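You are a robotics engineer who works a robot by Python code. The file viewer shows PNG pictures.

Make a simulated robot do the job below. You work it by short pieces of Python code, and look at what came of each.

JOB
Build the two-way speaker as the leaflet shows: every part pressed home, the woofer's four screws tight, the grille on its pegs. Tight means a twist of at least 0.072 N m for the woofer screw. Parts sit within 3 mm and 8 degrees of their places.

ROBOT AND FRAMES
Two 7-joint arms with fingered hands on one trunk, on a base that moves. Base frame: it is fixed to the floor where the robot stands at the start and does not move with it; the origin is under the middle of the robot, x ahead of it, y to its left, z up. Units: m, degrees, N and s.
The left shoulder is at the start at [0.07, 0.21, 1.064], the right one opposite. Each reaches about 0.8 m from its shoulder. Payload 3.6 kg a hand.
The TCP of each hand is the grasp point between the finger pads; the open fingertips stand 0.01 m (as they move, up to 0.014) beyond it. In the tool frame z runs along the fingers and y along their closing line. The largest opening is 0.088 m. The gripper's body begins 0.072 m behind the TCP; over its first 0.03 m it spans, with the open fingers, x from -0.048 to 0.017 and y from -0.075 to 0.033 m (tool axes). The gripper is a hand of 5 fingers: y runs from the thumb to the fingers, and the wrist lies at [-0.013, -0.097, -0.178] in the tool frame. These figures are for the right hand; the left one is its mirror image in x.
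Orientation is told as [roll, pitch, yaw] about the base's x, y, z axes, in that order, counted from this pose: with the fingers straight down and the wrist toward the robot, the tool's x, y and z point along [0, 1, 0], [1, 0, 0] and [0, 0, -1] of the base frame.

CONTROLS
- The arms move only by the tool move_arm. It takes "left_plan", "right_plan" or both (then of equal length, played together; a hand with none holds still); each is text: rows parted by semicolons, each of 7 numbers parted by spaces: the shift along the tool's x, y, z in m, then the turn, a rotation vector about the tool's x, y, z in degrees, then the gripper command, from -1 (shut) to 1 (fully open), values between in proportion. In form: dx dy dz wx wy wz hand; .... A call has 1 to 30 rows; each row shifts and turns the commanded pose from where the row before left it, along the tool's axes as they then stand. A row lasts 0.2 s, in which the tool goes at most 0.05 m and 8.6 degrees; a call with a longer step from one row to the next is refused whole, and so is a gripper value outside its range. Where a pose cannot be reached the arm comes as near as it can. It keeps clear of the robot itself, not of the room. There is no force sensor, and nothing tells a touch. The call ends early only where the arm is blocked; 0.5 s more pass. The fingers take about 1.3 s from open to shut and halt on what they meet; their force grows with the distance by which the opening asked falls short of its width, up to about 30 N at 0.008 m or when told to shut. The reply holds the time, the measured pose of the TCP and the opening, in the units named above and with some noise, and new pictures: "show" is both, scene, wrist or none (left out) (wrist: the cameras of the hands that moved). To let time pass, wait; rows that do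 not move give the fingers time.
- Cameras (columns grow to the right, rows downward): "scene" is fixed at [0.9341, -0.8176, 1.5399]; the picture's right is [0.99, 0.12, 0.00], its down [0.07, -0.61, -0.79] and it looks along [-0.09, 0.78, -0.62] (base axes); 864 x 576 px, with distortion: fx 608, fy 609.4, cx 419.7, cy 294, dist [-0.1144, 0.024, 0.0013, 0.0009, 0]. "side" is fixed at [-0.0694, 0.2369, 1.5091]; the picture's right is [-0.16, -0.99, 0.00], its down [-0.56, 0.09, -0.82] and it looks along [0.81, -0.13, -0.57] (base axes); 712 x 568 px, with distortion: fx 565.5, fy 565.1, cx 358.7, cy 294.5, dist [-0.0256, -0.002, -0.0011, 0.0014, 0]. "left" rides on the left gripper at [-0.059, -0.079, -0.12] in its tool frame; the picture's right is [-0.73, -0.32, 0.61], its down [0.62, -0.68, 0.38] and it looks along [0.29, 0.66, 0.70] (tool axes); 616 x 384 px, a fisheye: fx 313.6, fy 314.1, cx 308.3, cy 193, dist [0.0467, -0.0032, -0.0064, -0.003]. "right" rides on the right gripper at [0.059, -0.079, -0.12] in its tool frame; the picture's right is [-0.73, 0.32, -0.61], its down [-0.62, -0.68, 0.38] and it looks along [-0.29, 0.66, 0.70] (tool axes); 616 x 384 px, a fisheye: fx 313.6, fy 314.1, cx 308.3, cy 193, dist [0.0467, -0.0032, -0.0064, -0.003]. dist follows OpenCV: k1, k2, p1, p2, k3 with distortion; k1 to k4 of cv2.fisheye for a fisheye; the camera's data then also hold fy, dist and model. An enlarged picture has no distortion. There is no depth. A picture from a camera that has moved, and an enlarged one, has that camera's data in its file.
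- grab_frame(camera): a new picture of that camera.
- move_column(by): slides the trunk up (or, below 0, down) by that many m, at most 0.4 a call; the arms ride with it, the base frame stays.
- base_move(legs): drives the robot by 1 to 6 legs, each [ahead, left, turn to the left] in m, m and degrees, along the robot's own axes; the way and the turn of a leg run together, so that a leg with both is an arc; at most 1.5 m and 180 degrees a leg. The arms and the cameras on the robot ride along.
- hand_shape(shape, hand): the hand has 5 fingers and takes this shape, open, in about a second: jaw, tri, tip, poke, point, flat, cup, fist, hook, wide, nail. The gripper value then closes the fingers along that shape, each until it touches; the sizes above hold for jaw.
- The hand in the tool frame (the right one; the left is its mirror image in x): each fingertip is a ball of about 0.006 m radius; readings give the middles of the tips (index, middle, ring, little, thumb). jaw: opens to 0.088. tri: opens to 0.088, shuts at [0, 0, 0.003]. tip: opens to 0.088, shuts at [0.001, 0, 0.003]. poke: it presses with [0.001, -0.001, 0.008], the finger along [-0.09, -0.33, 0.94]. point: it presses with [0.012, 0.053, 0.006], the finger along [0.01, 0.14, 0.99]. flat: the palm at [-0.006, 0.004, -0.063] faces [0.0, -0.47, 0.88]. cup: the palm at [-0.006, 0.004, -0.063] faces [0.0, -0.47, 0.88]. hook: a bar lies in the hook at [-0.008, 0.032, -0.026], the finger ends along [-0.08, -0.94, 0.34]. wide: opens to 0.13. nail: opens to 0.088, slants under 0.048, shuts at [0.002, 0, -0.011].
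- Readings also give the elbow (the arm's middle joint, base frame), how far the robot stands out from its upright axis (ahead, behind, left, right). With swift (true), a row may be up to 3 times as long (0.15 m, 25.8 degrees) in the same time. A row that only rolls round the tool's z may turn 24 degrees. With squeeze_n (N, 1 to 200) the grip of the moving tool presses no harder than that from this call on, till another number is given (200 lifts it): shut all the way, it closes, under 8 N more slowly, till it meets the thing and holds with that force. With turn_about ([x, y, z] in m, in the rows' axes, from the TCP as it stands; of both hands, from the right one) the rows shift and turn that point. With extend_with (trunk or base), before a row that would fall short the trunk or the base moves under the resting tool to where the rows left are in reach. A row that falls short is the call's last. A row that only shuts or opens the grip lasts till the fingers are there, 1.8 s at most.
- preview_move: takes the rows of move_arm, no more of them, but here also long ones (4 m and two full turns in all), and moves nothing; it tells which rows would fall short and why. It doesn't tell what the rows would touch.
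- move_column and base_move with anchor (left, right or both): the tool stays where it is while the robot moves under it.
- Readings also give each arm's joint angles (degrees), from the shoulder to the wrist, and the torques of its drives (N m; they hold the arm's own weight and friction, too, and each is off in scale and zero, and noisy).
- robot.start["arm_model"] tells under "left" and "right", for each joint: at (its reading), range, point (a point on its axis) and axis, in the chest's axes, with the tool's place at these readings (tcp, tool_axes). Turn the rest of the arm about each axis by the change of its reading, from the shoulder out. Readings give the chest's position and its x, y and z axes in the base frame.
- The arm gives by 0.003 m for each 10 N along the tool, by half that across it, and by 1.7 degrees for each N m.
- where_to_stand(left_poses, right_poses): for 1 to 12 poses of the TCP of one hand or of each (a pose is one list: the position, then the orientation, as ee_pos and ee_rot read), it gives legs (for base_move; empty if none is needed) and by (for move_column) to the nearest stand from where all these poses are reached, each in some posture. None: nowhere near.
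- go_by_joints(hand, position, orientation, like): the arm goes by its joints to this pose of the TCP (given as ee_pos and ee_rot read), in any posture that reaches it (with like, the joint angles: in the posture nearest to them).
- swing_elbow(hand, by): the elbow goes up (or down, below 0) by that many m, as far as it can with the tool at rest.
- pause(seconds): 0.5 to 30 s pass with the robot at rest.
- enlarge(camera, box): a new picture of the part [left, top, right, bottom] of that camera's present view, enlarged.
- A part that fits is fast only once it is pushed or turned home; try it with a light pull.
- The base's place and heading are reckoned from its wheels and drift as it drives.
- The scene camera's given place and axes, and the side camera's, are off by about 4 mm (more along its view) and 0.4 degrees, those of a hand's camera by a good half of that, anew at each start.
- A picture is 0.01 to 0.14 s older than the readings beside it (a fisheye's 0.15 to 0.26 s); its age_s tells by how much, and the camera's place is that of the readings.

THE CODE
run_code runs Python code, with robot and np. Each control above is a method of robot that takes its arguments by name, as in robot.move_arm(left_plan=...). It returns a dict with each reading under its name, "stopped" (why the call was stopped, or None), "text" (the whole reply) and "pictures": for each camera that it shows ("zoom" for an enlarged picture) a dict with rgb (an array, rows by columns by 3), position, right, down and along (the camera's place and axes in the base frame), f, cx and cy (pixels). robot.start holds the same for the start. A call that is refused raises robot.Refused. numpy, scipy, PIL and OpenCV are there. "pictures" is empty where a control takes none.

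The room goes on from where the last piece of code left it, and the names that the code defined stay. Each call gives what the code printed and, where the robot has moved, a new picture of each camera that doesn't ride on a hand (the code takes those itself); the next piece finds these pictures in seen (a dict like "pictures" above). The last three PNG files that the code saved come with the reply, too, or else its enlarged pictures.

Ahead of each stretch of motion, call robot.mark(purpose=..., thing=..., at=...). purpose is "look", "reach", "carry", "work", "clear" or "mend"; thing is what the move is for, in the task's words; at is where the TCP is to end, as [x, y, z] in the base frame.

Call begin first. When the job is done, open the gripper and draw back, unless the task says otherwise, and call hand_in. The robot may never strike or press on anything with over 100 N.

Request:
begin()

```text
The code runs in /workdir/runs/start0.
time_s: 0.0
left_ee_pos: [0.5278, 0.2119, 0.9794]
left_ee_rot: [0.0, 0.2, 0.0]
left_width: 0.0877
left_shape: jaw
left_fingertips: [[-0.0046, 0.0483, 0.0013], [0.0088, 0.0501, 0.003], [0.0229, 0.0501, -0.0001], [0.0361, 0.0485, -0.0164], [0.0005, -0.0496, 0.0011]]
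left_joint angles: [99.6, 57.5, -83.8, 115.1, 69.4, -80.9, 58.5]
left_joint torques: [10.7, -1.43, 4.76, -0.68, -0.44, 0.25, -0.09]
left_elbow: [0.2561, 0.4548, 1.1004]
right_ee_pos: [0.527, -0.2487, 1.0068]
right_ee_rot: [0.0, 0.1, 0.0]
right_width: 0.0878
right_shape: jaw
right_fingertips: [[0.0053, 0.0487, 0.0022], [-0.0094, 0.0497, 0.0029], [-0.0223, 0.0501, 0.0], [-0.0356, 0.0481, -0.0163], [0.0001, -0.0495, 0.0005]]
right_joint angles: [104.0, 61.9, -84.0, 112.7, 74.3, -80.9, 51.5]
right_joint torques: [10.91, -2.26, 6.72, -1.12, -0.35, 0.33, -0.01]
right_elbow: [0.236, -0.4677, 1.1076]
trunk travel left (down, up): [-0.6, 0.34]
robot x, y, heading: [0.0033, 0.0041, -0.2]
stands out: [0.592, 0.267, 0.52, 0.535]
chest position: [0.0029, 0.0007, 1.0643]
chest axes: [[1.0, 0.0, -0.0027], [0.0, 1.0, 0.0001], [0.0027, -0.0001, 1.0]]
at 0 s; pictures: scene, side
```

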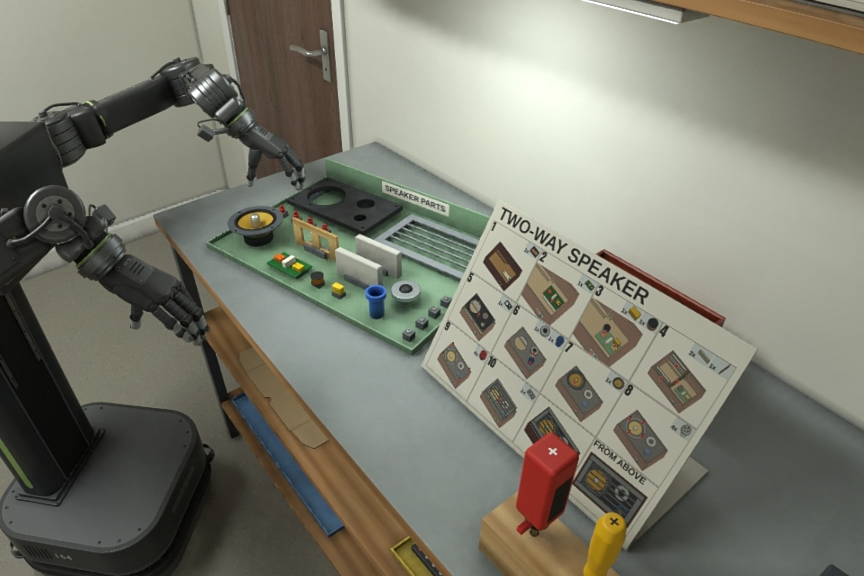

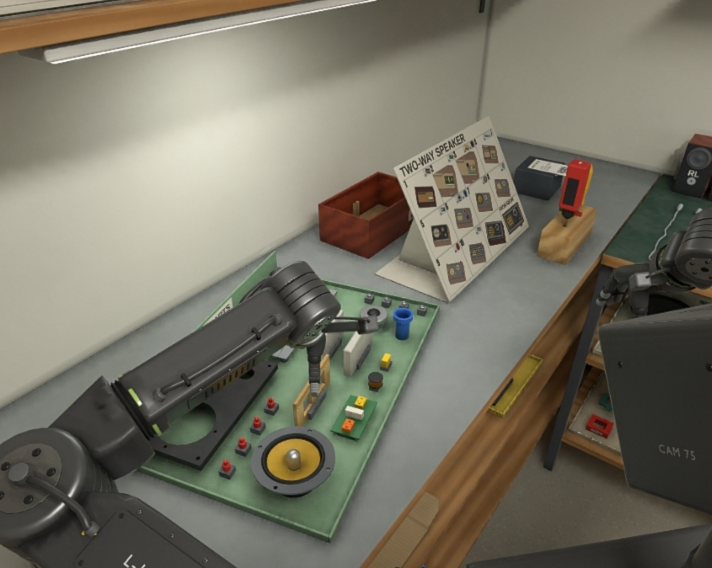

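```python
from PIL import Image
import cv2, json
def save(p,name):
    Image.fromarray(p['rgb']).save(name)
print(robot.start.keys())
for k,v in robot.start.items():
    if k not in('pictures','text'): print(k,v)
for c,p in robot.start['pictures'].items():
    print(c,{k:v for k,v in p.items() if k!='rgb'})
r=robot.enlarge(camera='scene',box=[420,190,770,560])
print(r['text'])
print({k:v for k,v in r['pictures']['zoom'].items() if k!='rgb'}, r['pictures']['zoom']['rgb'].shape)
```

```text
dict_keys(['stopped', 'text', 'time_s', 'left_ee_pos', 'left_ee_rot', 'left_width', 'left_shape', 'left_fingertips', 'left_joint angles', 'left_joint torques', 'left_elbow', 'right_ee_pos', 'right_ee_rot', 'right_width', 'right_shape', 'right_fingertips', 'right_joint angles', 'right_joint torques', 'right_elbow', 'trunk travel left (down, up)', 'robot x, y, heading', 'stands out', 'chest position', 'chest axes', 'pictures', 'arm_model'])
stopped None
time_s 0.0
left_ee_pos [0.5278, 0.2119, 0.9794]
left_ee_rot [0.0, 0.2, 0.0]
left_width 0.0877
left_shape jaw
left_fingertips [[-0.0046, 0.0483, 0.0013], [0.0088, 0.0501, 0.003], [0.0229, 0.0501, -0.0001], [0.0361, 0.0485, -0.0164], [0.0005, -0.0496, 0.0011]]
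left_joint angles [99.6, 57.5, -83.8, 115.1, 69.4, -80.9, 58.5]
left_joint torques [10.7, -1.43, 4.76, -0.68, -0.44, 0.25, -0.09]
left_elbow [0.2561, 0.4548, 1.1004]
right_ee_pos [0.527, -0.2487, 1.0068]
right_ee_rot [0.0, 0.1, 0.0]
right_width 0.0878
right_shape jaw
right_fingertips [[0.0053, 0.0487, 0.0022], [-0.0094, 0.0497, 0.0029], [-0.0223, 0.0501, 0.0], [-0.0356, 0.0481, -0.0163], [0.0001, -0.0495, 0.0005]]
right_joint angles [104.0, 61.9, -84.0, 112.7, 74.3, -80.9, 51.5]
right_joint torques [10.91, -2.26, 6.72, -1.12, -0.35, 0.33, -0.01]
right_elbow [0.236, -0.4677, 1.1076]
trunk travel left (down, up) [-0.6, 0.34]
robot x, y, heading [0.0033, 0.0041, -0.2]
stands out [0.592, 0.267, 0.52, 0.535]
chest position [0.0029, 0.0007, 1.0643]
chest axes [[1.0, 0.0, -0.0027], [0.0, 1.0, 0.0001], [0.0027, -0.0001, 1.0]]
arm_model {'left': {'at': [99.63, 57.49, -83.78, 115.1, 69.39, -80.93, 58.46], 'range': [[-66.0, 170.0], [-23.0, 147.0], [-147.0, 147.0], [2.0, 144.0], [-164.0, 164.0], [-81.0, 81.0], [-172.0, 172.0]], 'point': [[0.0671, 0.1425, 0.0003], [0.0671, 0.2104, 0.0003], [0.1159, 0.288, 0.0087], [0.2531, 0.4535, 0.0356], [0.3243, 0.3907, 0.0585], [0.4246, 0.2241, 0.0955], [0.4579, 0.2241, 0.0517]], 'axis': [[0.0, -1.0, 0.0001], [-0.1699, 0.0001, 0.9855], [-0.5297, -0.8433, -0.0912], [0.259, -0.0583, -0.9641], [-0.5067, 0.8416, -0.187], [-0.6785, -0.5231, -0.5158], [-0.6051, -0.0001, 0.7961]], 'slides': [False, False, False, False, False, False, False], 'tcp': [0.5222, 0.2115, -0.0819], 'tool_axes': [[-0.0001, 1.0, 0.0], [1.0, 0.0001, 0.0042], [0.0042, 0.0, -1.0]]}, 'right': {'at': [103.98, 61.9, -84.03, 112.71, 74.34, -80.91, 51.49], 'range': [[-66.0, 170.0], [-23.0, 147.0], [-147.0, 147.0], [2.0, 144.0], [-164.0, 164.0], [-81.0, 81.0], [-172.0, 172.0]], 'point': [[0.0671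, -0.1423, 0.0003], [0.0671, -0.2102, 0.0003], [0.1092, -0.2914, 0.0109], [0.2313, -0.4672, 0.0448], [0.3073, -0.4136, 0.0744], [0.4232, -0.2606, 0.1232], [0.4565, -0.2606, 0.0794]], 'axis': [[0.0, -1.0, 0.0001], [0.2443, -0.0001, -0.9697], [0.4567, -0.8821, 0.1151], [-0.3319, -0.0489, 0.9421], [0.5851, 0.7727, 0.2462], [0.6229, -0.6226, 0.4737], [0.6052, -0.0002, -0.7961]], 'slides': [False, False, False, False, False, False, False], 'tcp': [0.5208, -0.248, -0.0542], 'tool_axes': [[0.0001, 1.0, -0.0002], [1.0, -0.0001, 0.0042], [0.0042, -0.0002, -1.0]]}}
scene {'position': array([ 0.9341, -0.8176,  1.5399]), 'right': array([0.9932, 0.116 , 0.    ]), 'down': array([ 0.0717, -0.6139, -0.7861]), 'along': array([-0.0912,  0.7808, -0.6181]), 'f': 608.0, 'cx': 419.7, 'cy': 294.0, 'fy': 609.4, 'dist': array([-0.1144,  0.024 ,  0.0013,  0.0009,  0.    ]), 'model': 'radial', 'age_s': 0.112}
right {'position': array([ 0.4473, -0.1895,  1.1264]), 'right': array([ 0.3228, -0.7263,  0.6069]), 'down': array([-0.6814, -0.6233, -0.3836]), 'along': array([ 0.6569, -0.2897, -0.6961]), 'f': 313.6, 'cx': 308.3, 'cy': 193.0, 'fy': 314.1, 'dist': array([ 0.0467, -0.0032, -0.0064, -0.003 ]), 'model': 'fisheye', 'age_s': 0.183}
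left {'position': array([0.4477, 0.1515, 1.0996]), 'right': array([-0.3246, -0.7268, -0.6052]), 'down': array([-0.6813,  0.6236, -0.3833]), 'along': array([ 0.656 ,  0.288 , -0.6977]), 'f': 313.6, 'cx': 308.3, 'cy': 193.0, 'fy': 314.1, 'dist': array([ 0.0467, -0.0032, -0.0064, -0.003 ]), 'model': 'fisheye', 'age_s': 0.205}
side {'position': array([-0.0694,  0.2369,  1.5091]), 'right': array([-0.1584, -0.9874,  0.    ]), 'down': array([-0.5624,  0.0902, -0.8219]), 'along': array([ 0.8116, -0.1302, -0.5696]), 'f': 565.5, 'cx': 358.7, 'cy': 294.5, 'fy': 565.1, 'dist': array([-0.0256, -0.002 , -0.0011,  0.0014,  0.    ]), 'model': 'radial', 'age_s': 0.091}
1.48 times; it has an f, cx and cy of its own
{'position': array([ 0.9341, -0.8176,  1.5399]), 'right': array([0.9932, 0.116 , 0.    ]), 'down': array([ 0.0717, -0.6139, -0.7861]), 'along': array([-0.0912,  0.7808, -0.6181]), 'f': 899.8, 'cx': 157.3, 'cy': 160.4, 'age_s': 0.112} (576, 864, 3)
at 0 s; pictures: 002_zoom.png
```

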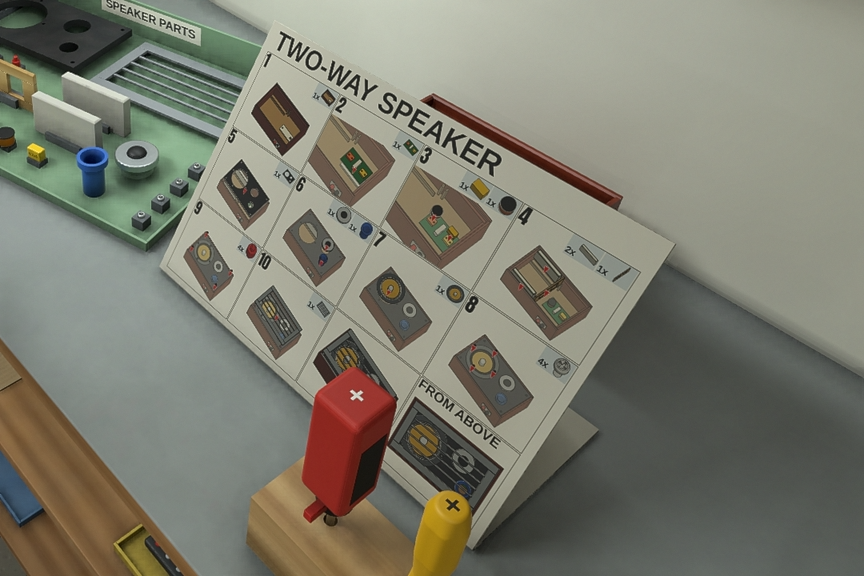

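```python
Z={}
def zoom(cam,box,name=None):
    r=robot.enlarge(camera=cam,box=box)
    p=r['pictures']['zoom']
    if name:
        Z[name]=p; save(p,name+'.png')
    return p
zoom('scene',[470,215,614,311],'a1')
zoom('scene',[550,275,694,371],'a2')
zoom('scene',[620,330,764,426],'a3')
```

```text
at 0 s; pictures: a1.png, a2.png, a3.png
```

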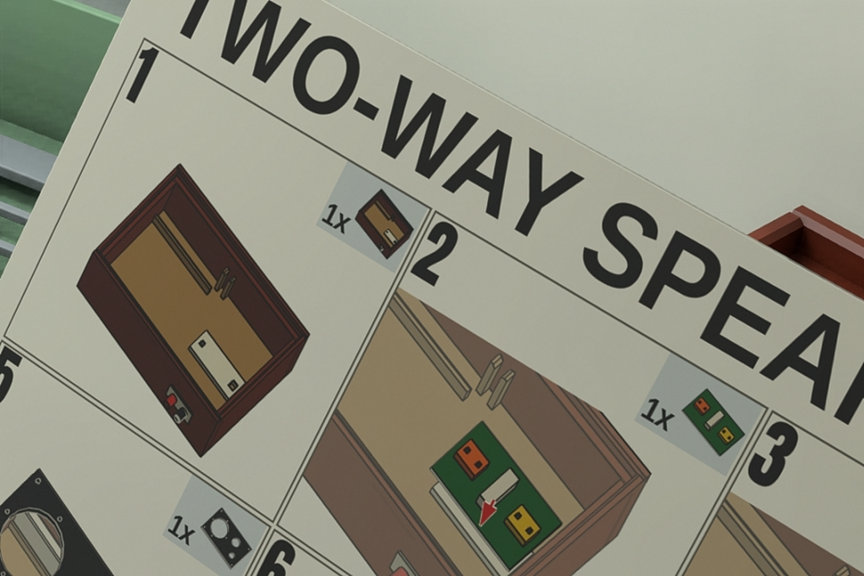

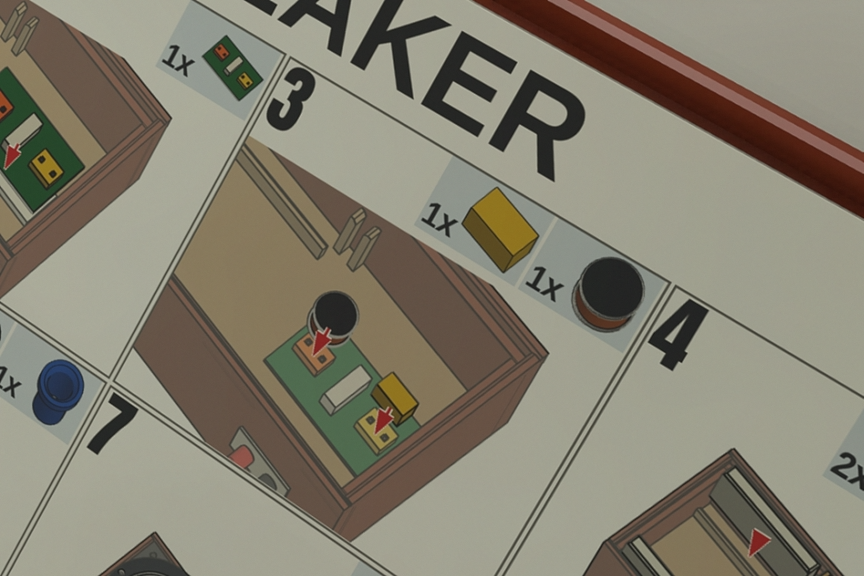

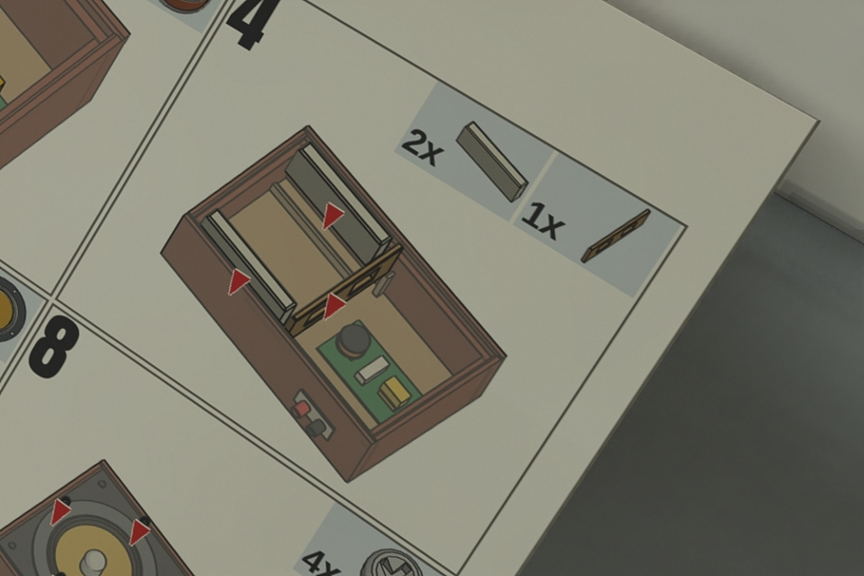

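```python
zoom('scene',[435,280,579,376],'a4')
zoom('scene',[420,325,564,431],'a5')
zoom('scene',[540,355,704,480],'a6')
```

```text
at 0 s; pictures: a4.png, a5.png, a6.png
```

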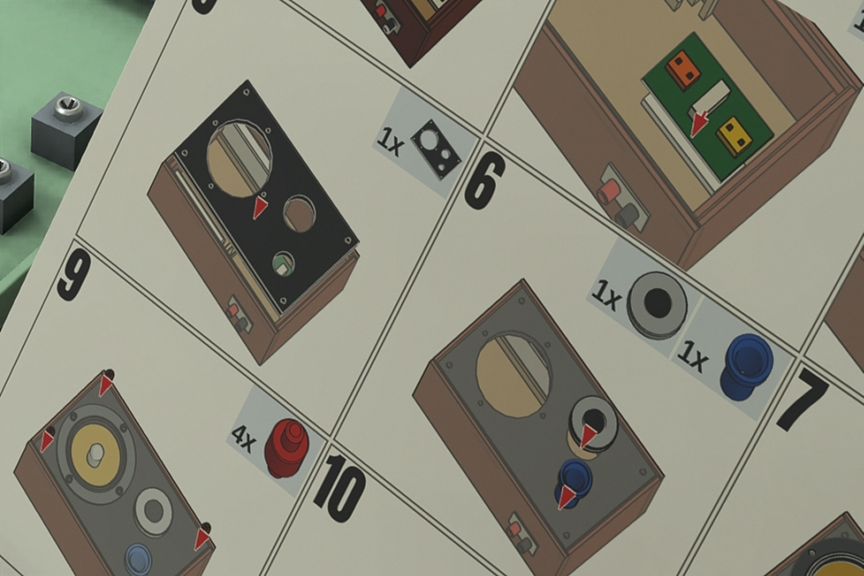

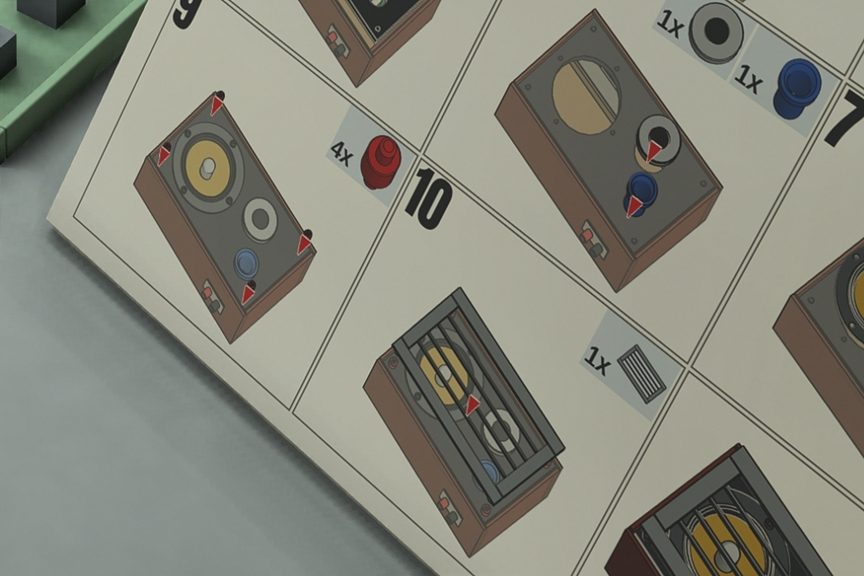

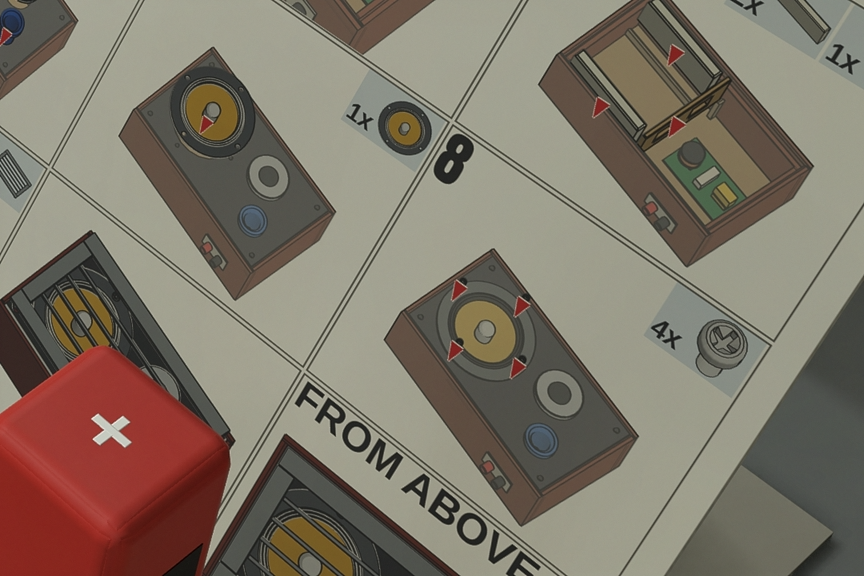

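```python
zoom('scene',[520,410,684,540],'a7')
zoom('scene',[215,170,395,290],'a8')
zoom('scene',[315,215,495,360],'a9')
```

```text
at 0 s; pictures: a7.png, a8.png, a9.png
```

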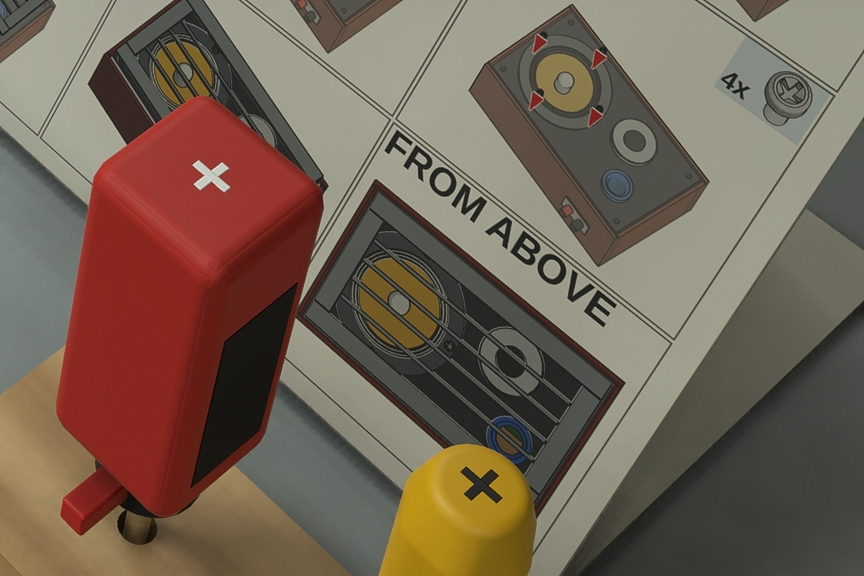

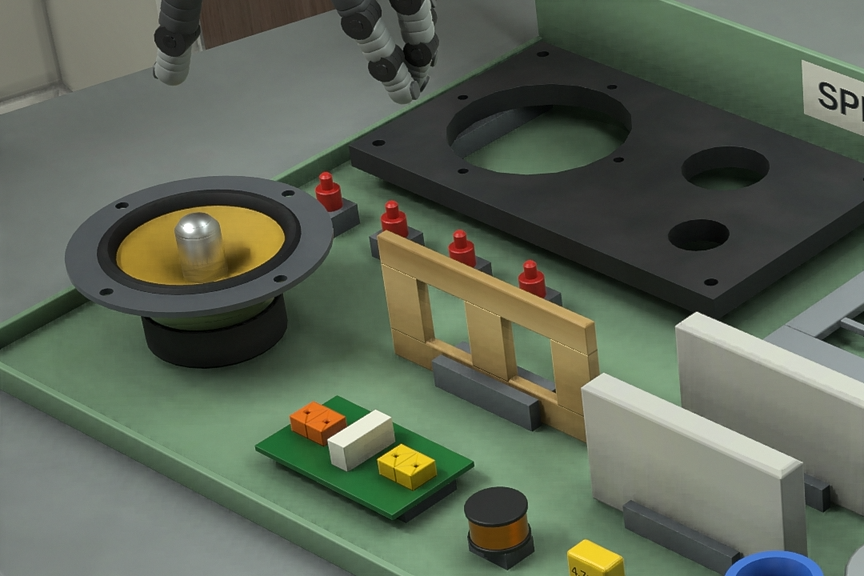

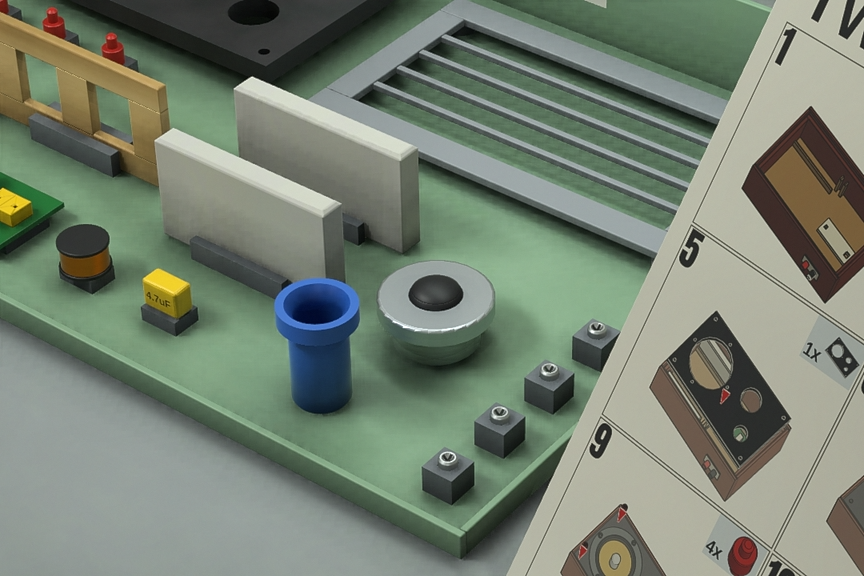

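```python
zoom('side',[305,160,425,265],'b1')
zoom('side',[510,145,630,270],'b2')
zoom('side',[200,340,420,520],'b3')
```

```text
at 0 s; pictures: b1.png, b2.png, b3.png
```

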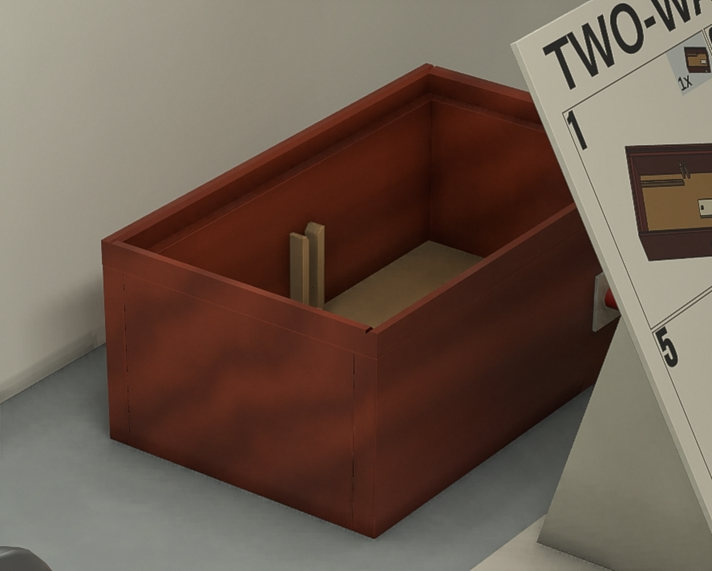

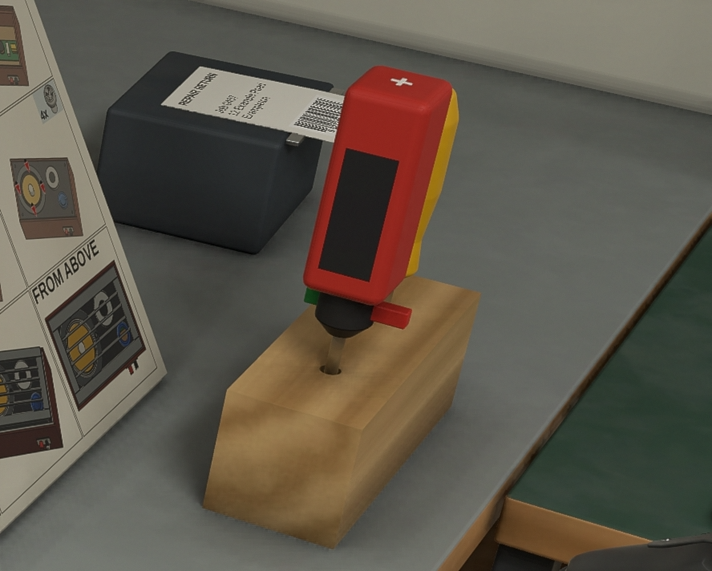

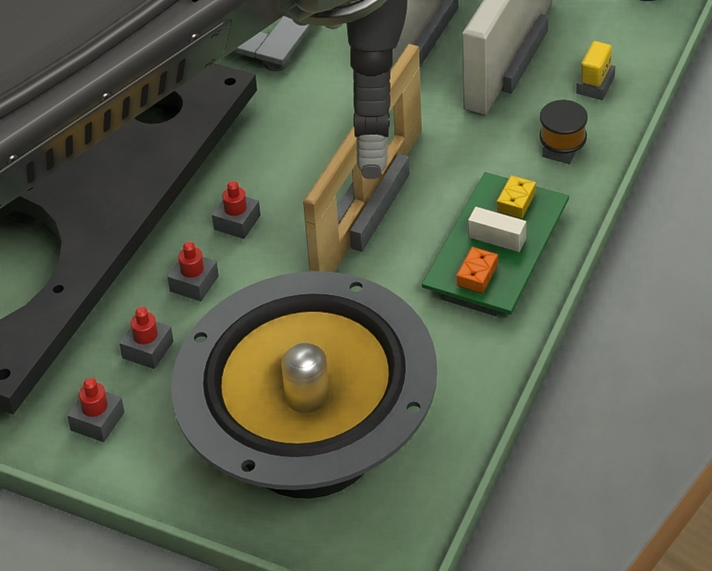

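```python
import numpy as np
from scipy.spatial.transform import Rotation as Rot
from scipy.optimize import least_squares
np.set_printoptions(precision=4,suppress=True,linewidth=160)
def camR(p):
    R=np.stack([p['right'],p['down'],p['along']],1).astype(float)
    U,S,Vt=np.linalg.svd(R); return U@Vt
def Kof(p): return np.array([[p['f'],0,p['cx']],[0,p.get('fy',p['f']),p['cy']],[0,0,1.]])
def ray(p,uv):
    uv=np.array(uv,float).reshape(1,1,2)
    if p.get('model')=='fisheye':
        n=cv2.fisheye.undistortPoints(uv,Kof(p),np.array(p['dist'],float))[0,0]
    elif 'dist' in p:
        n=cv2.undistortPointsIter(uv,Kof(p),np.array(p['dist'],float),None,None,(3,100,1e-10))[0,0]
    else:
        n=np.array([(uv[0,0,0]-p['cx'])/p['f'],(uv[0,0,1]-p['cy'])/p.get('fy',p['f'])])
    d=camR(p)@np.array([n[0],n[1],1.]); return np.array(p['position'],float),d/np.linalg.norm(d)
def proj(p,X):
    X=np.array(X,float); one=X.ndim==1; X=X.reshape(-1,3)
    c=(X-p['position'])@camR(p)
    if p.get('model')=='fisheye':
        r=np.hypot(c[:,0],c[:,1]); th=np.arctan2(r,c[:,2]); k=p['dist']
        td=th*(1+k[0]*th**2+k[1]*th**4+k[2]*th**6+k[3]*th**8)
        s=td/np.maximum(r,1e-12); x=c[:,0]*s;y=c[:,1]*s
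    else:
        x=c[:,0]/c[:,2];y=c[:,1]/c[:,2]
        if 'dist' in p:
            k1,k2,p1,p2,k3=p['dist'];r2=x*x+y*y;rad=1+k1*r2+k2*r2**2+k3*r2**3
            x,y=x*rad+2*p1*x*y+p2*(r2+2*x*x),y*rad+p1*(r2+2*y*y)+2*p2*x*y
    o=np.stack([x*p['f']+p['cx'],y*p.get('fy',p['f'])+p['cy']],1)
    return o[0] if one else o
def onz(p,uv,z):
    o,d=ray(p,uv); return o+d*(z-o[2])/d[2]
def tri(*obs):
    A=np.zeros((3,3));b=np.zeros(3);rs=[]
    for p,uv in obs:
        o,d=ray(p,uv);M=np.eye(3)-np.outer(d,d);A+=M;b+=M@o;rs.append((o,M))
    X=np.linalg.solve(A,b)
    return X,np.array([np.linalg.norm(M@(X-o)) for o,M in rs])
S0=robot.start['pictures']
pairs={'woofer dome top':(('a8',(198,218)),('b3',(304,351))),
'wh1':(('a8',(122,205)),('b3',(248,466))),
'wh2':(('a8',(288,193)),('b3',(200,337))),
'wh3':(('a8',(280,279)),('b3',(356,287))),
'wh4':(('a8',(107,292)),('b3',(413,406))),
'peg1':(('a8',(326,175)),('b3',(90,383))),
'peg2':(('a8',(392,204)),('b3',(140,311))),
'peg3':(('a8',(460,233)),('b3',(189,246))),
'peg4':(('a8',(531,264)),('b3',(233,185))),
'coil':(('a8',(496,506)),('b3',(563,115))),
'baffle hole':(('a8',(711,282)),('b3',(230,81))),
'baffle hole2':(('a8',(378,143)),('b3',(4,374))),
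'driver top':(('a7',(211,176)),('b2',(401,82))),
}
for k,((a,u),(b,v)) in pairs.items():
    print(k,*tri((Z[a],u),(Z[b],v)))
print('tray corner',*tri((S0['scene'],(412,350)),(S0['side'],(439,307))))
print('tray corner',*tri((S0['scene'],(207,243)),(S0['side'],(331,535))))
print('leaflet corner',*tri((S0['scene'],(421,366)),(S0['side'],(449,301))))
print('leaflet top',*tri((S0['scene'],(499,200)),(S0['side'],(393,167))))
print('leaflet top',*tri((S0['scene'],(756,347)),(S0['side'],(489,117))))
print('cab',*tri((Z['a1'],(803,207)),(Z['b1'],(104,241))))
save(S0['left'],'l.png');save(S0['right'],'r.png')
```

```text
woofer dome top [0.4581 0.2442 0.8823] [0.001 0.001]
wh1 [0.4108 0.2714 0.8701] [0.0013 0.0013]
wh2 [0.4833 0.2903 0.8703] [0.0012 0.0012]
wh3 [0.5023 0.2178 0.8698] [0.0011 0.0011]
wh4 [0.4304 0.1989 0.8699] [0.0014 0.0014]
peg1 [0.4825 0.3423 0.85  ] [0.001 0.001]
peg2 [0.5215 0.3201 0.8498] [0.0012 0.0012]
peg3 [0.5602 0.297  0.8498] [0.0006 0.0006]
peg4 [0.5994 0.2742 0.8495] [0.0005 0.0005]
coil [0.6282 0.0957 0.8452] [0.0008 0.0008]
baffle hole [0.6833 0.2735 0.8464] [0.0005 0.0005]
baffle hole2 [0.4964 0.382  0.8466] [0.0013 0.0013]
driver top [ 1.022  -0.4292  1.0429] [0.0017 0.0017]
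tray corner [ 0.833  -0.0737  0.8277] [0.0016 0.0016]
tray corner [0.3548 0.2043 0.8304] [0.002 0.002]
leaflet corner [ 0.8532 -0.103   0.8233] [0.0006 0.0006]
leaflet top [0.9599 0.0035 1.0831] [0.0004 0.0004]
leaflet top [ 1.2515 -0.2967  1.0819] [0.0045 0.0045]
cab [1.1641 0.137  0.9183] [0.0017 0.0017]
at 0 s; pictures: l.png, r.png
```

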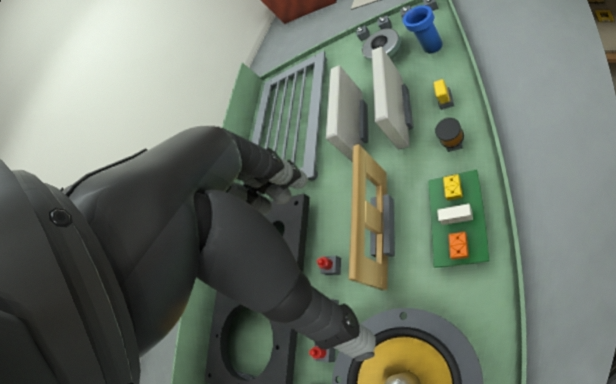

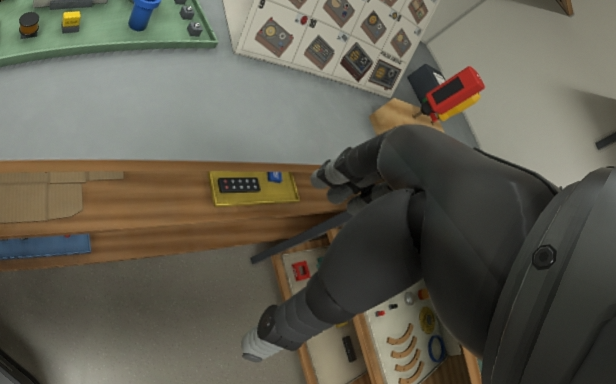

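```python
def ortho(p,z,c,ang,half,res,grid=0.1,label=True):
    # image right = direction ang, up = ang+90
    a=np.radians(ang);eu=np.array([np.cos(a),np.sin(a),0]);ev=np.array([-np.sin(a),np.cos(a),0])
    us=np.arange(-half[0],half[0],res);vs=np.arange(half[1],-half[1],-res)
    U,V=np.meshgrid(us,vs)
    P=np.array([c[0],c[1],z])+U[...,None]*eu+V[...,None]*ev
    uv=proj(p,P.reshape(-1,3)).reshape(U.shape+(2,)).astype(np.float32)
    dep=(P-p['position'])@p['along']
    uv[dep<0]=-10
    im=cv2.remap(p['rgb'],uv[...,0],uv[...,1],cv2.INTER_CUBIC)
    if grid:
        cu=np.dot([c[0],c[1],0],eu);cv_=np.dot([c[0],c[1],0],ev)
        ov=im.copy()
        for g in np.arange(np.ceil((cu-half[0])/grid),(cu+half[0])/grid)*grid:
            x=int(round((g-cu+half[0])/res));cv2.line(ov,(x,0),(x,im.shape[0]),(0,255,255),1)
            cv2.putText(im,'%.3g'%g,(x+2,12),0,0.4,(255,0,255),1);cv2.putText(ov,'%.3g'%g,(x+2,12),0,0.4,(255,0,255),1)
        for g in np.arange(np.ceil((cv_-half[1])/grid),(cv_+half[1])/grid)*grid:
            y=int(round((cv_+half[1]-g)/res));cv2.line(ov,(0,y),(im.shape[1],y),(0,255,255),1)
            cv2.putText(im,'%.3g'%g,(2,y-2),0,0.4,(255,0,255),1);cv2.putText(ov,'%.3g'%g,(2,y-2),0,0.4,(255,0,255),1)
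        im=cv2.addWeighted(im,0.7,ov,0.3,0)
    return im
def sv(im,n): Image.fromarray(im).save(n)
sv(ortho(S0['scene'],0.82,(0.9,0.0),-30,(0.95,0.55),0.0016),'o1.png')
sv(ortho(S0['side'],0.82,(0.9,0.0),-30,(0.95,0.55),0.0016),'o2.png')
a=np.radians(-30);EU=np.array([np.cos(a),np.sin(a),0]);EV=np.array([-np.sin(a),np.cos(a),0])
def B(X): X=np.array(X,float);return np.stack([X@EU,X@EV,X[...,2]],-1)
def W(b): b=np.array(b,float);return b[...,0:1]*EU+b[...,1:2]*EV+b[...,2:3]*np.array([0,0,1.])
for uv in [(110,437),(374,538)]: print('cab bottom',B(onz(Z['b1'],uv,0.82)))
for uv in [(103,241),(374,334),(430,64)]: print('cab top',B(onz(Z['b1'],uv,0.9183)))
print(B(onz(S0['scene'],(725,319),0.9183)),B(onz(S0['scene'],(603,249),0.9183)))
```

```text
cab bottom [0.9366 0.6998 0.82  ]
cab bottom [0.8958 0.5563 0.82  ]
cab top [0.9367 0.6989 0.9183]
cab top [0.8963 0.5575 0.9183]
cab top [1.1756 0.6303 0.9183]
[1.1798 0.6357 0.9183] [0.937  0.7032 0.9183]
at 0 s; pictures: o1.png, o2.png
```

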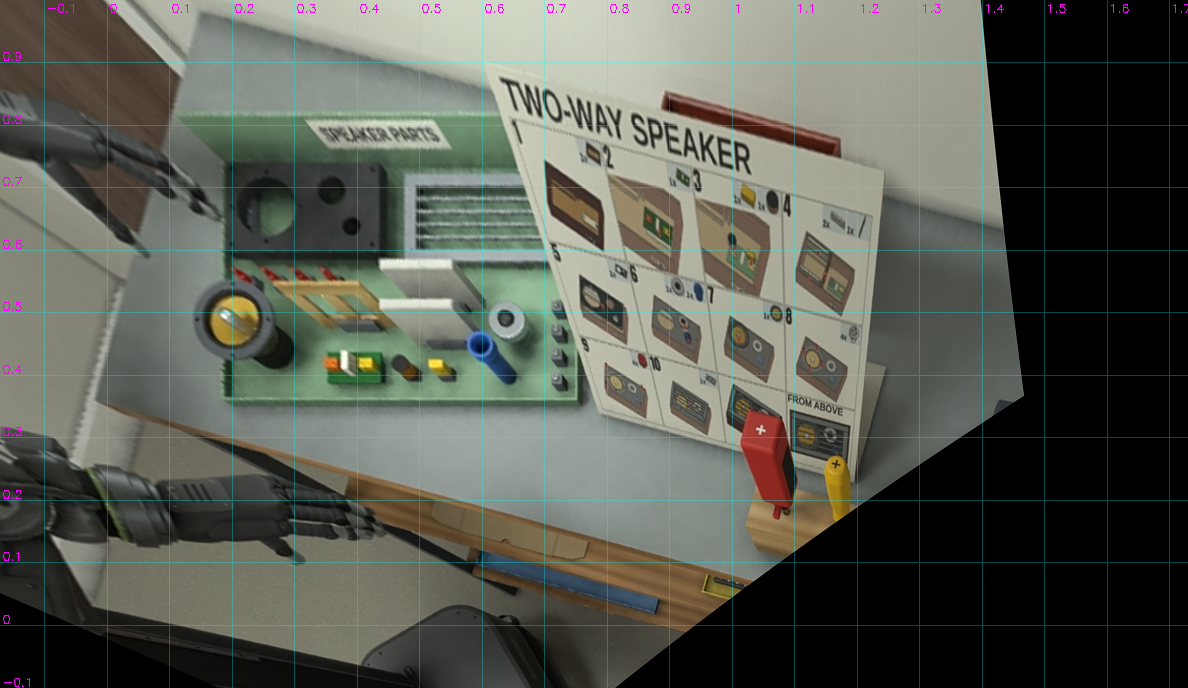

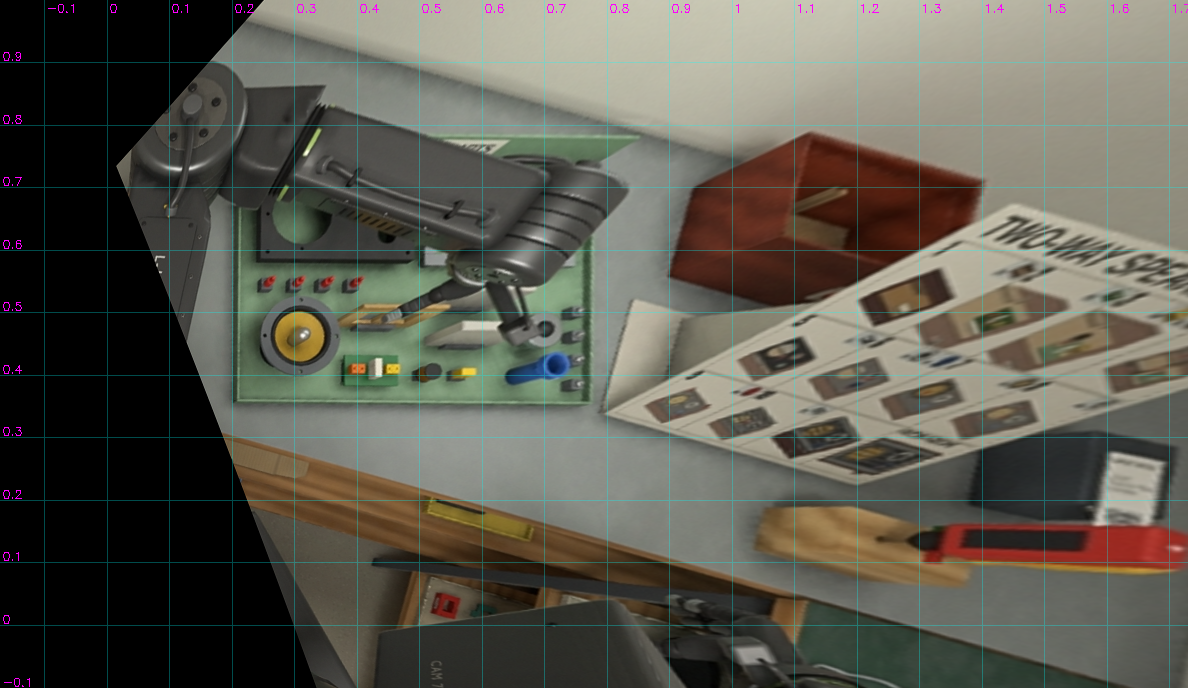

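```python
import time
zoom('scene',[180,50,330,200],'c1')
zoom('scene',[60,220,230,360],'c2')
zoom('scene',[0,290,430,576],'c3')
```

```text
at 0 s; pictures: c1.png, c2.png, c3.png
```

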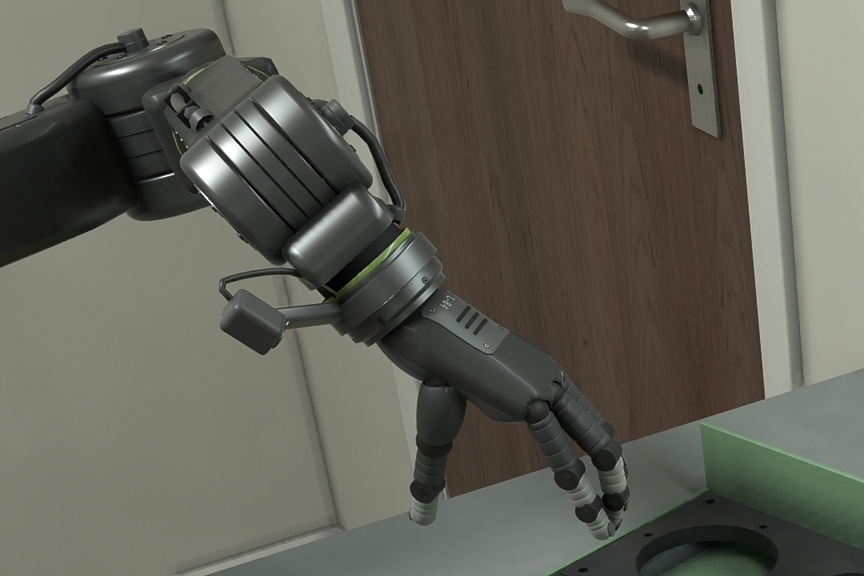

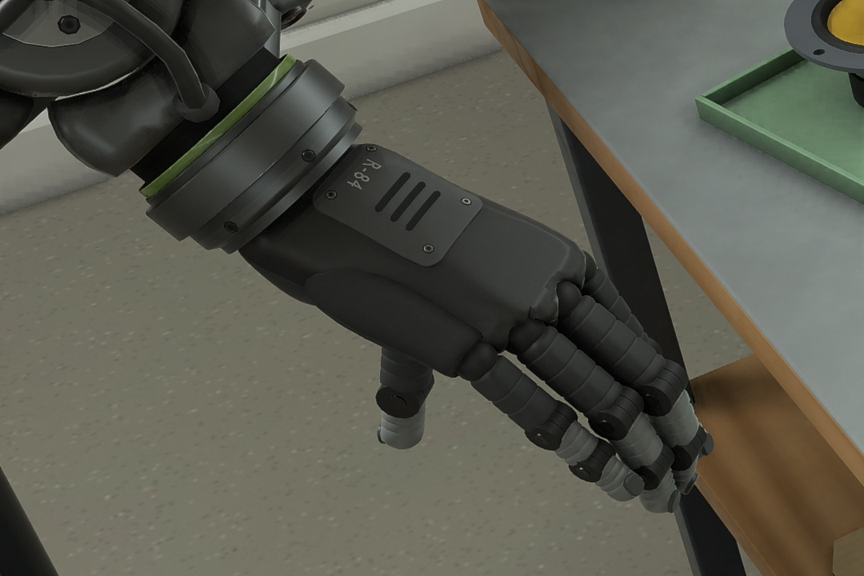

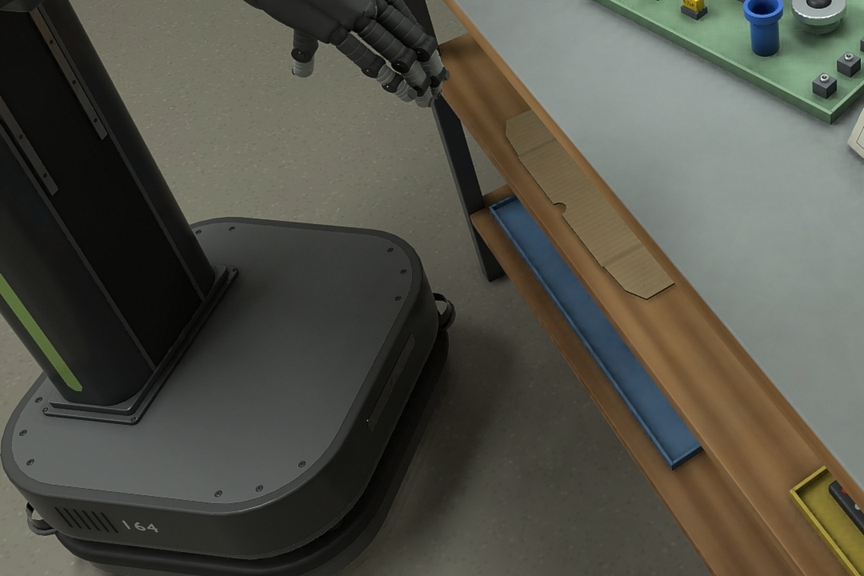

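```python
zoom('right',[360,50,500,145],'d1')
zoom('left',[400,60,520,280],'d2')
zoom('left',[230,0,470,160],'d3')
```

```text
at 0 s; pictures: d1.png, d2.png, d3.png
```

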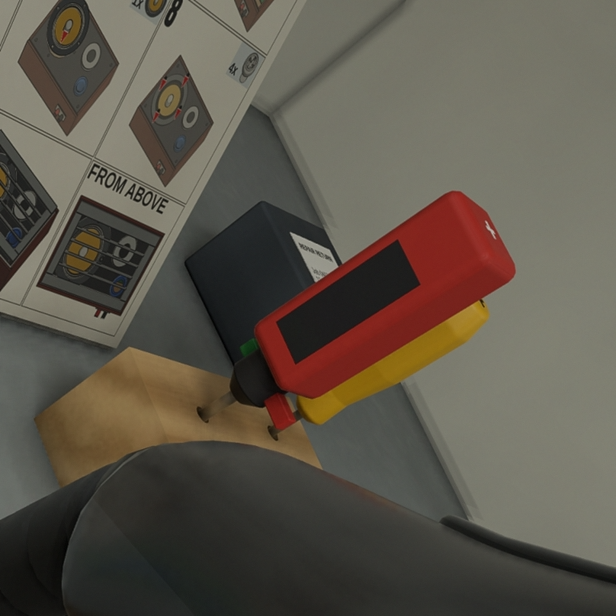

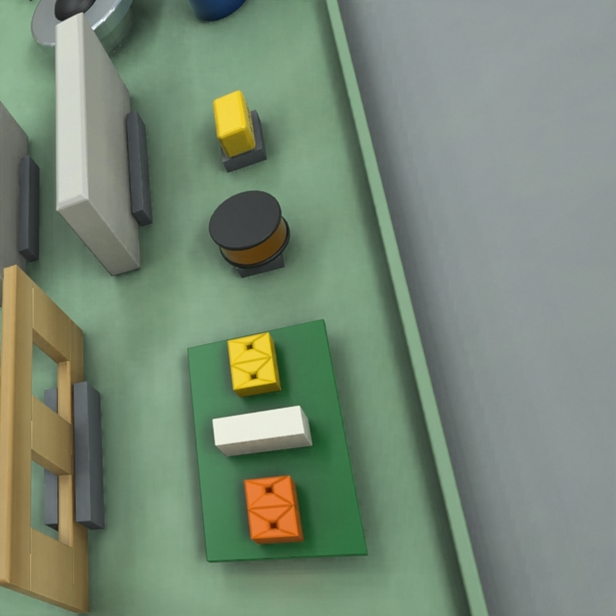

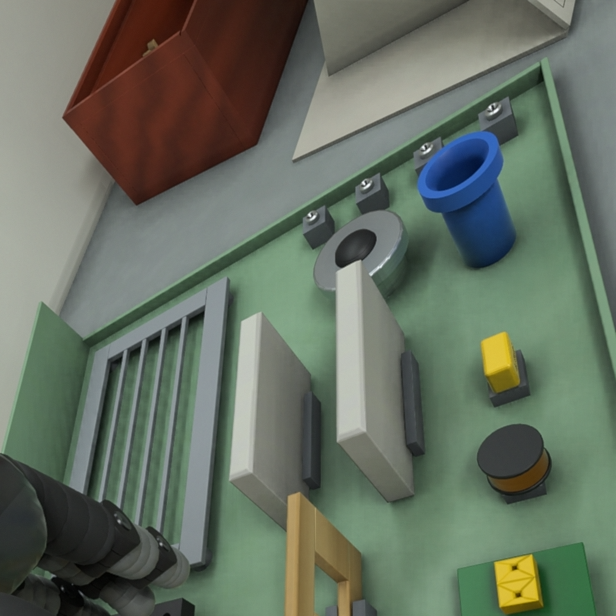

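```python
import os,pickle
SZ={'scene':(864,576),'side':(712,568),'left':(616,384),'right':(616,384)}
def setframe(deg):
    a=np.radians(deg);return np.array([[np.cos(a),-np.sin(a),0],[np.sin(a),np.cos(a),0],[0,0,1.]])
RT=setframe(-30); RB=setframe(-45.7)
def T2W(t): return np.array(t,float)@RT.T
def W2T(x): return np.array(x,float)@RT
def B2W(t): return np.array(t,float)@RB.T
def W2B(x): return np.array(x,float)@RB
def look(cam,X,mag=6,name=None,ref=None,show=False):
    if ref is None:
        ref=S0[cam] if cam in('scene','side') else robot.grab_frame(camera=cam)['pictures'][cam]
    u,v=proj(ref,X);w,h=SZ[cam]
    bw=w/mag;bh=h/mag
    if cam in('left','right'): bw=bh=616/mag
    bw=min(bw,w);bh=min(bh,h)
    l=int(round(np.clip(u-bw/2,0,w-bw)));t=int(round(np.clip(v-bh/2,0,h-bh)))
    r=robot.enlarge(camera=cam,box=[l,t,min(w,int(round(l+bw))),min(h,int(round(t+bh)))])
    p=r['pictures']['zoom'];p['cam']=cam
    if name:
        Z[name]=p
        if show: save(p,name+'.png')
    return p
spots={'woofer':(0.275,0.44,0.86),'board':(0.40,0.41,0.835),'coilcap':(0.525,0.40,0.84),'port':(0.66,0.43,0.85),'screws':(0.73,0.44,0.835),
'pads':(0.55,0.50,0.85),'brace':(0.41,0.485,0.85),'pegs':(0.31,0.537,0.84),'baf1':(0.28,0.64,0.845),'baf2':(0.41,0.64,0.845),'gr1':(0.54,0.64,0.835),'gr2':(0.70,0.64,0.835)}
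for k,t in spots.items():
    for c in('scene','side','left'):
        try: look(c,T2W(t),6 if c!='left' else 4,'s_%s_%s'%(k,c),ref=S0[c])
        except Exception as e: print(k,c,e)
for n in['s_board_scene','s_board_side','s_board_left']: save(Z[n],n+'.png')
print({k:v for k,v in Z['s_board_left'].items() if k!='rgb'})
```

```text
{'position': array([0.4477, 0.1515, 1.0996]), 'right': array([-0.3246, -0.7268, -0.6052]), 'down': array([-0.6813,  0.6236, -0.3833]), 'along': array([ 0.656 ,  0.288 , -0.6977]), 'f': 947.0, 'cx': -204.9, 'cy': 163.6, 'age_s': 0.205, 'cam': 'left'}
at 0 s; pictures: s_board_scene.png, s_board_side.png, s_board_left.png
```

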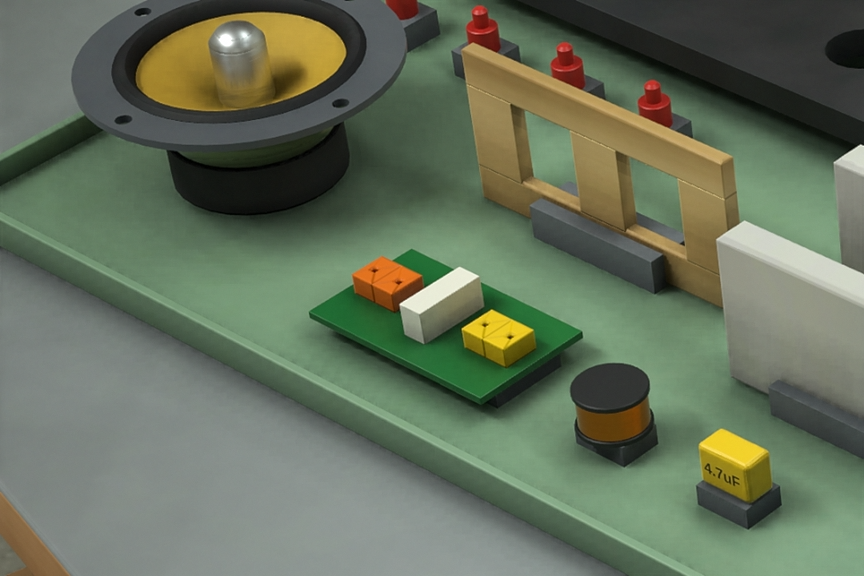

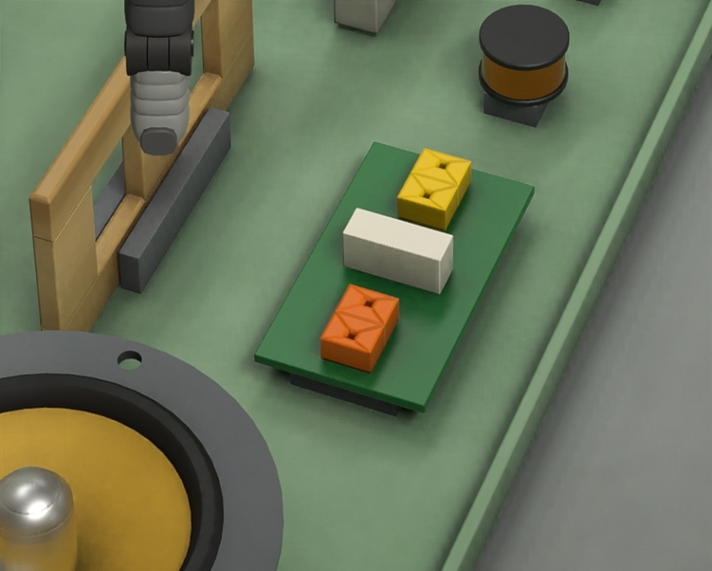

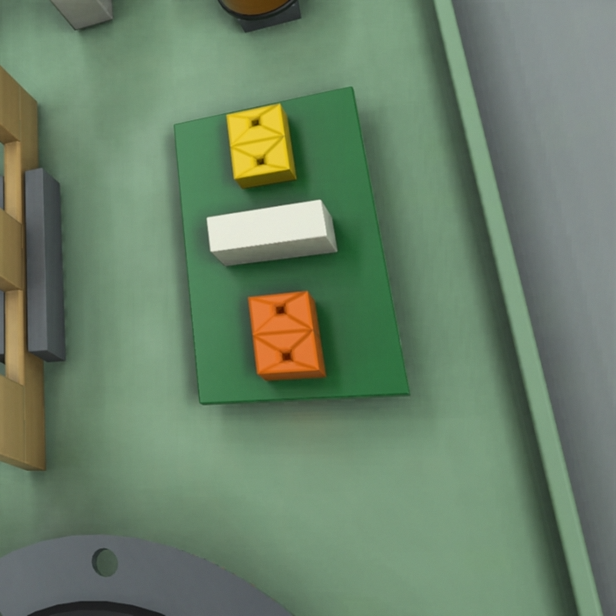

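```python
def show(*ns):
    for n in ns: save(Z[n],n+'.png')
show('s_port_scene','s_port_side','s_screws_left')
```

```text
at 0 s; pictures: s_port_scene.png, s_port_side.png, s_screws_left.png
```

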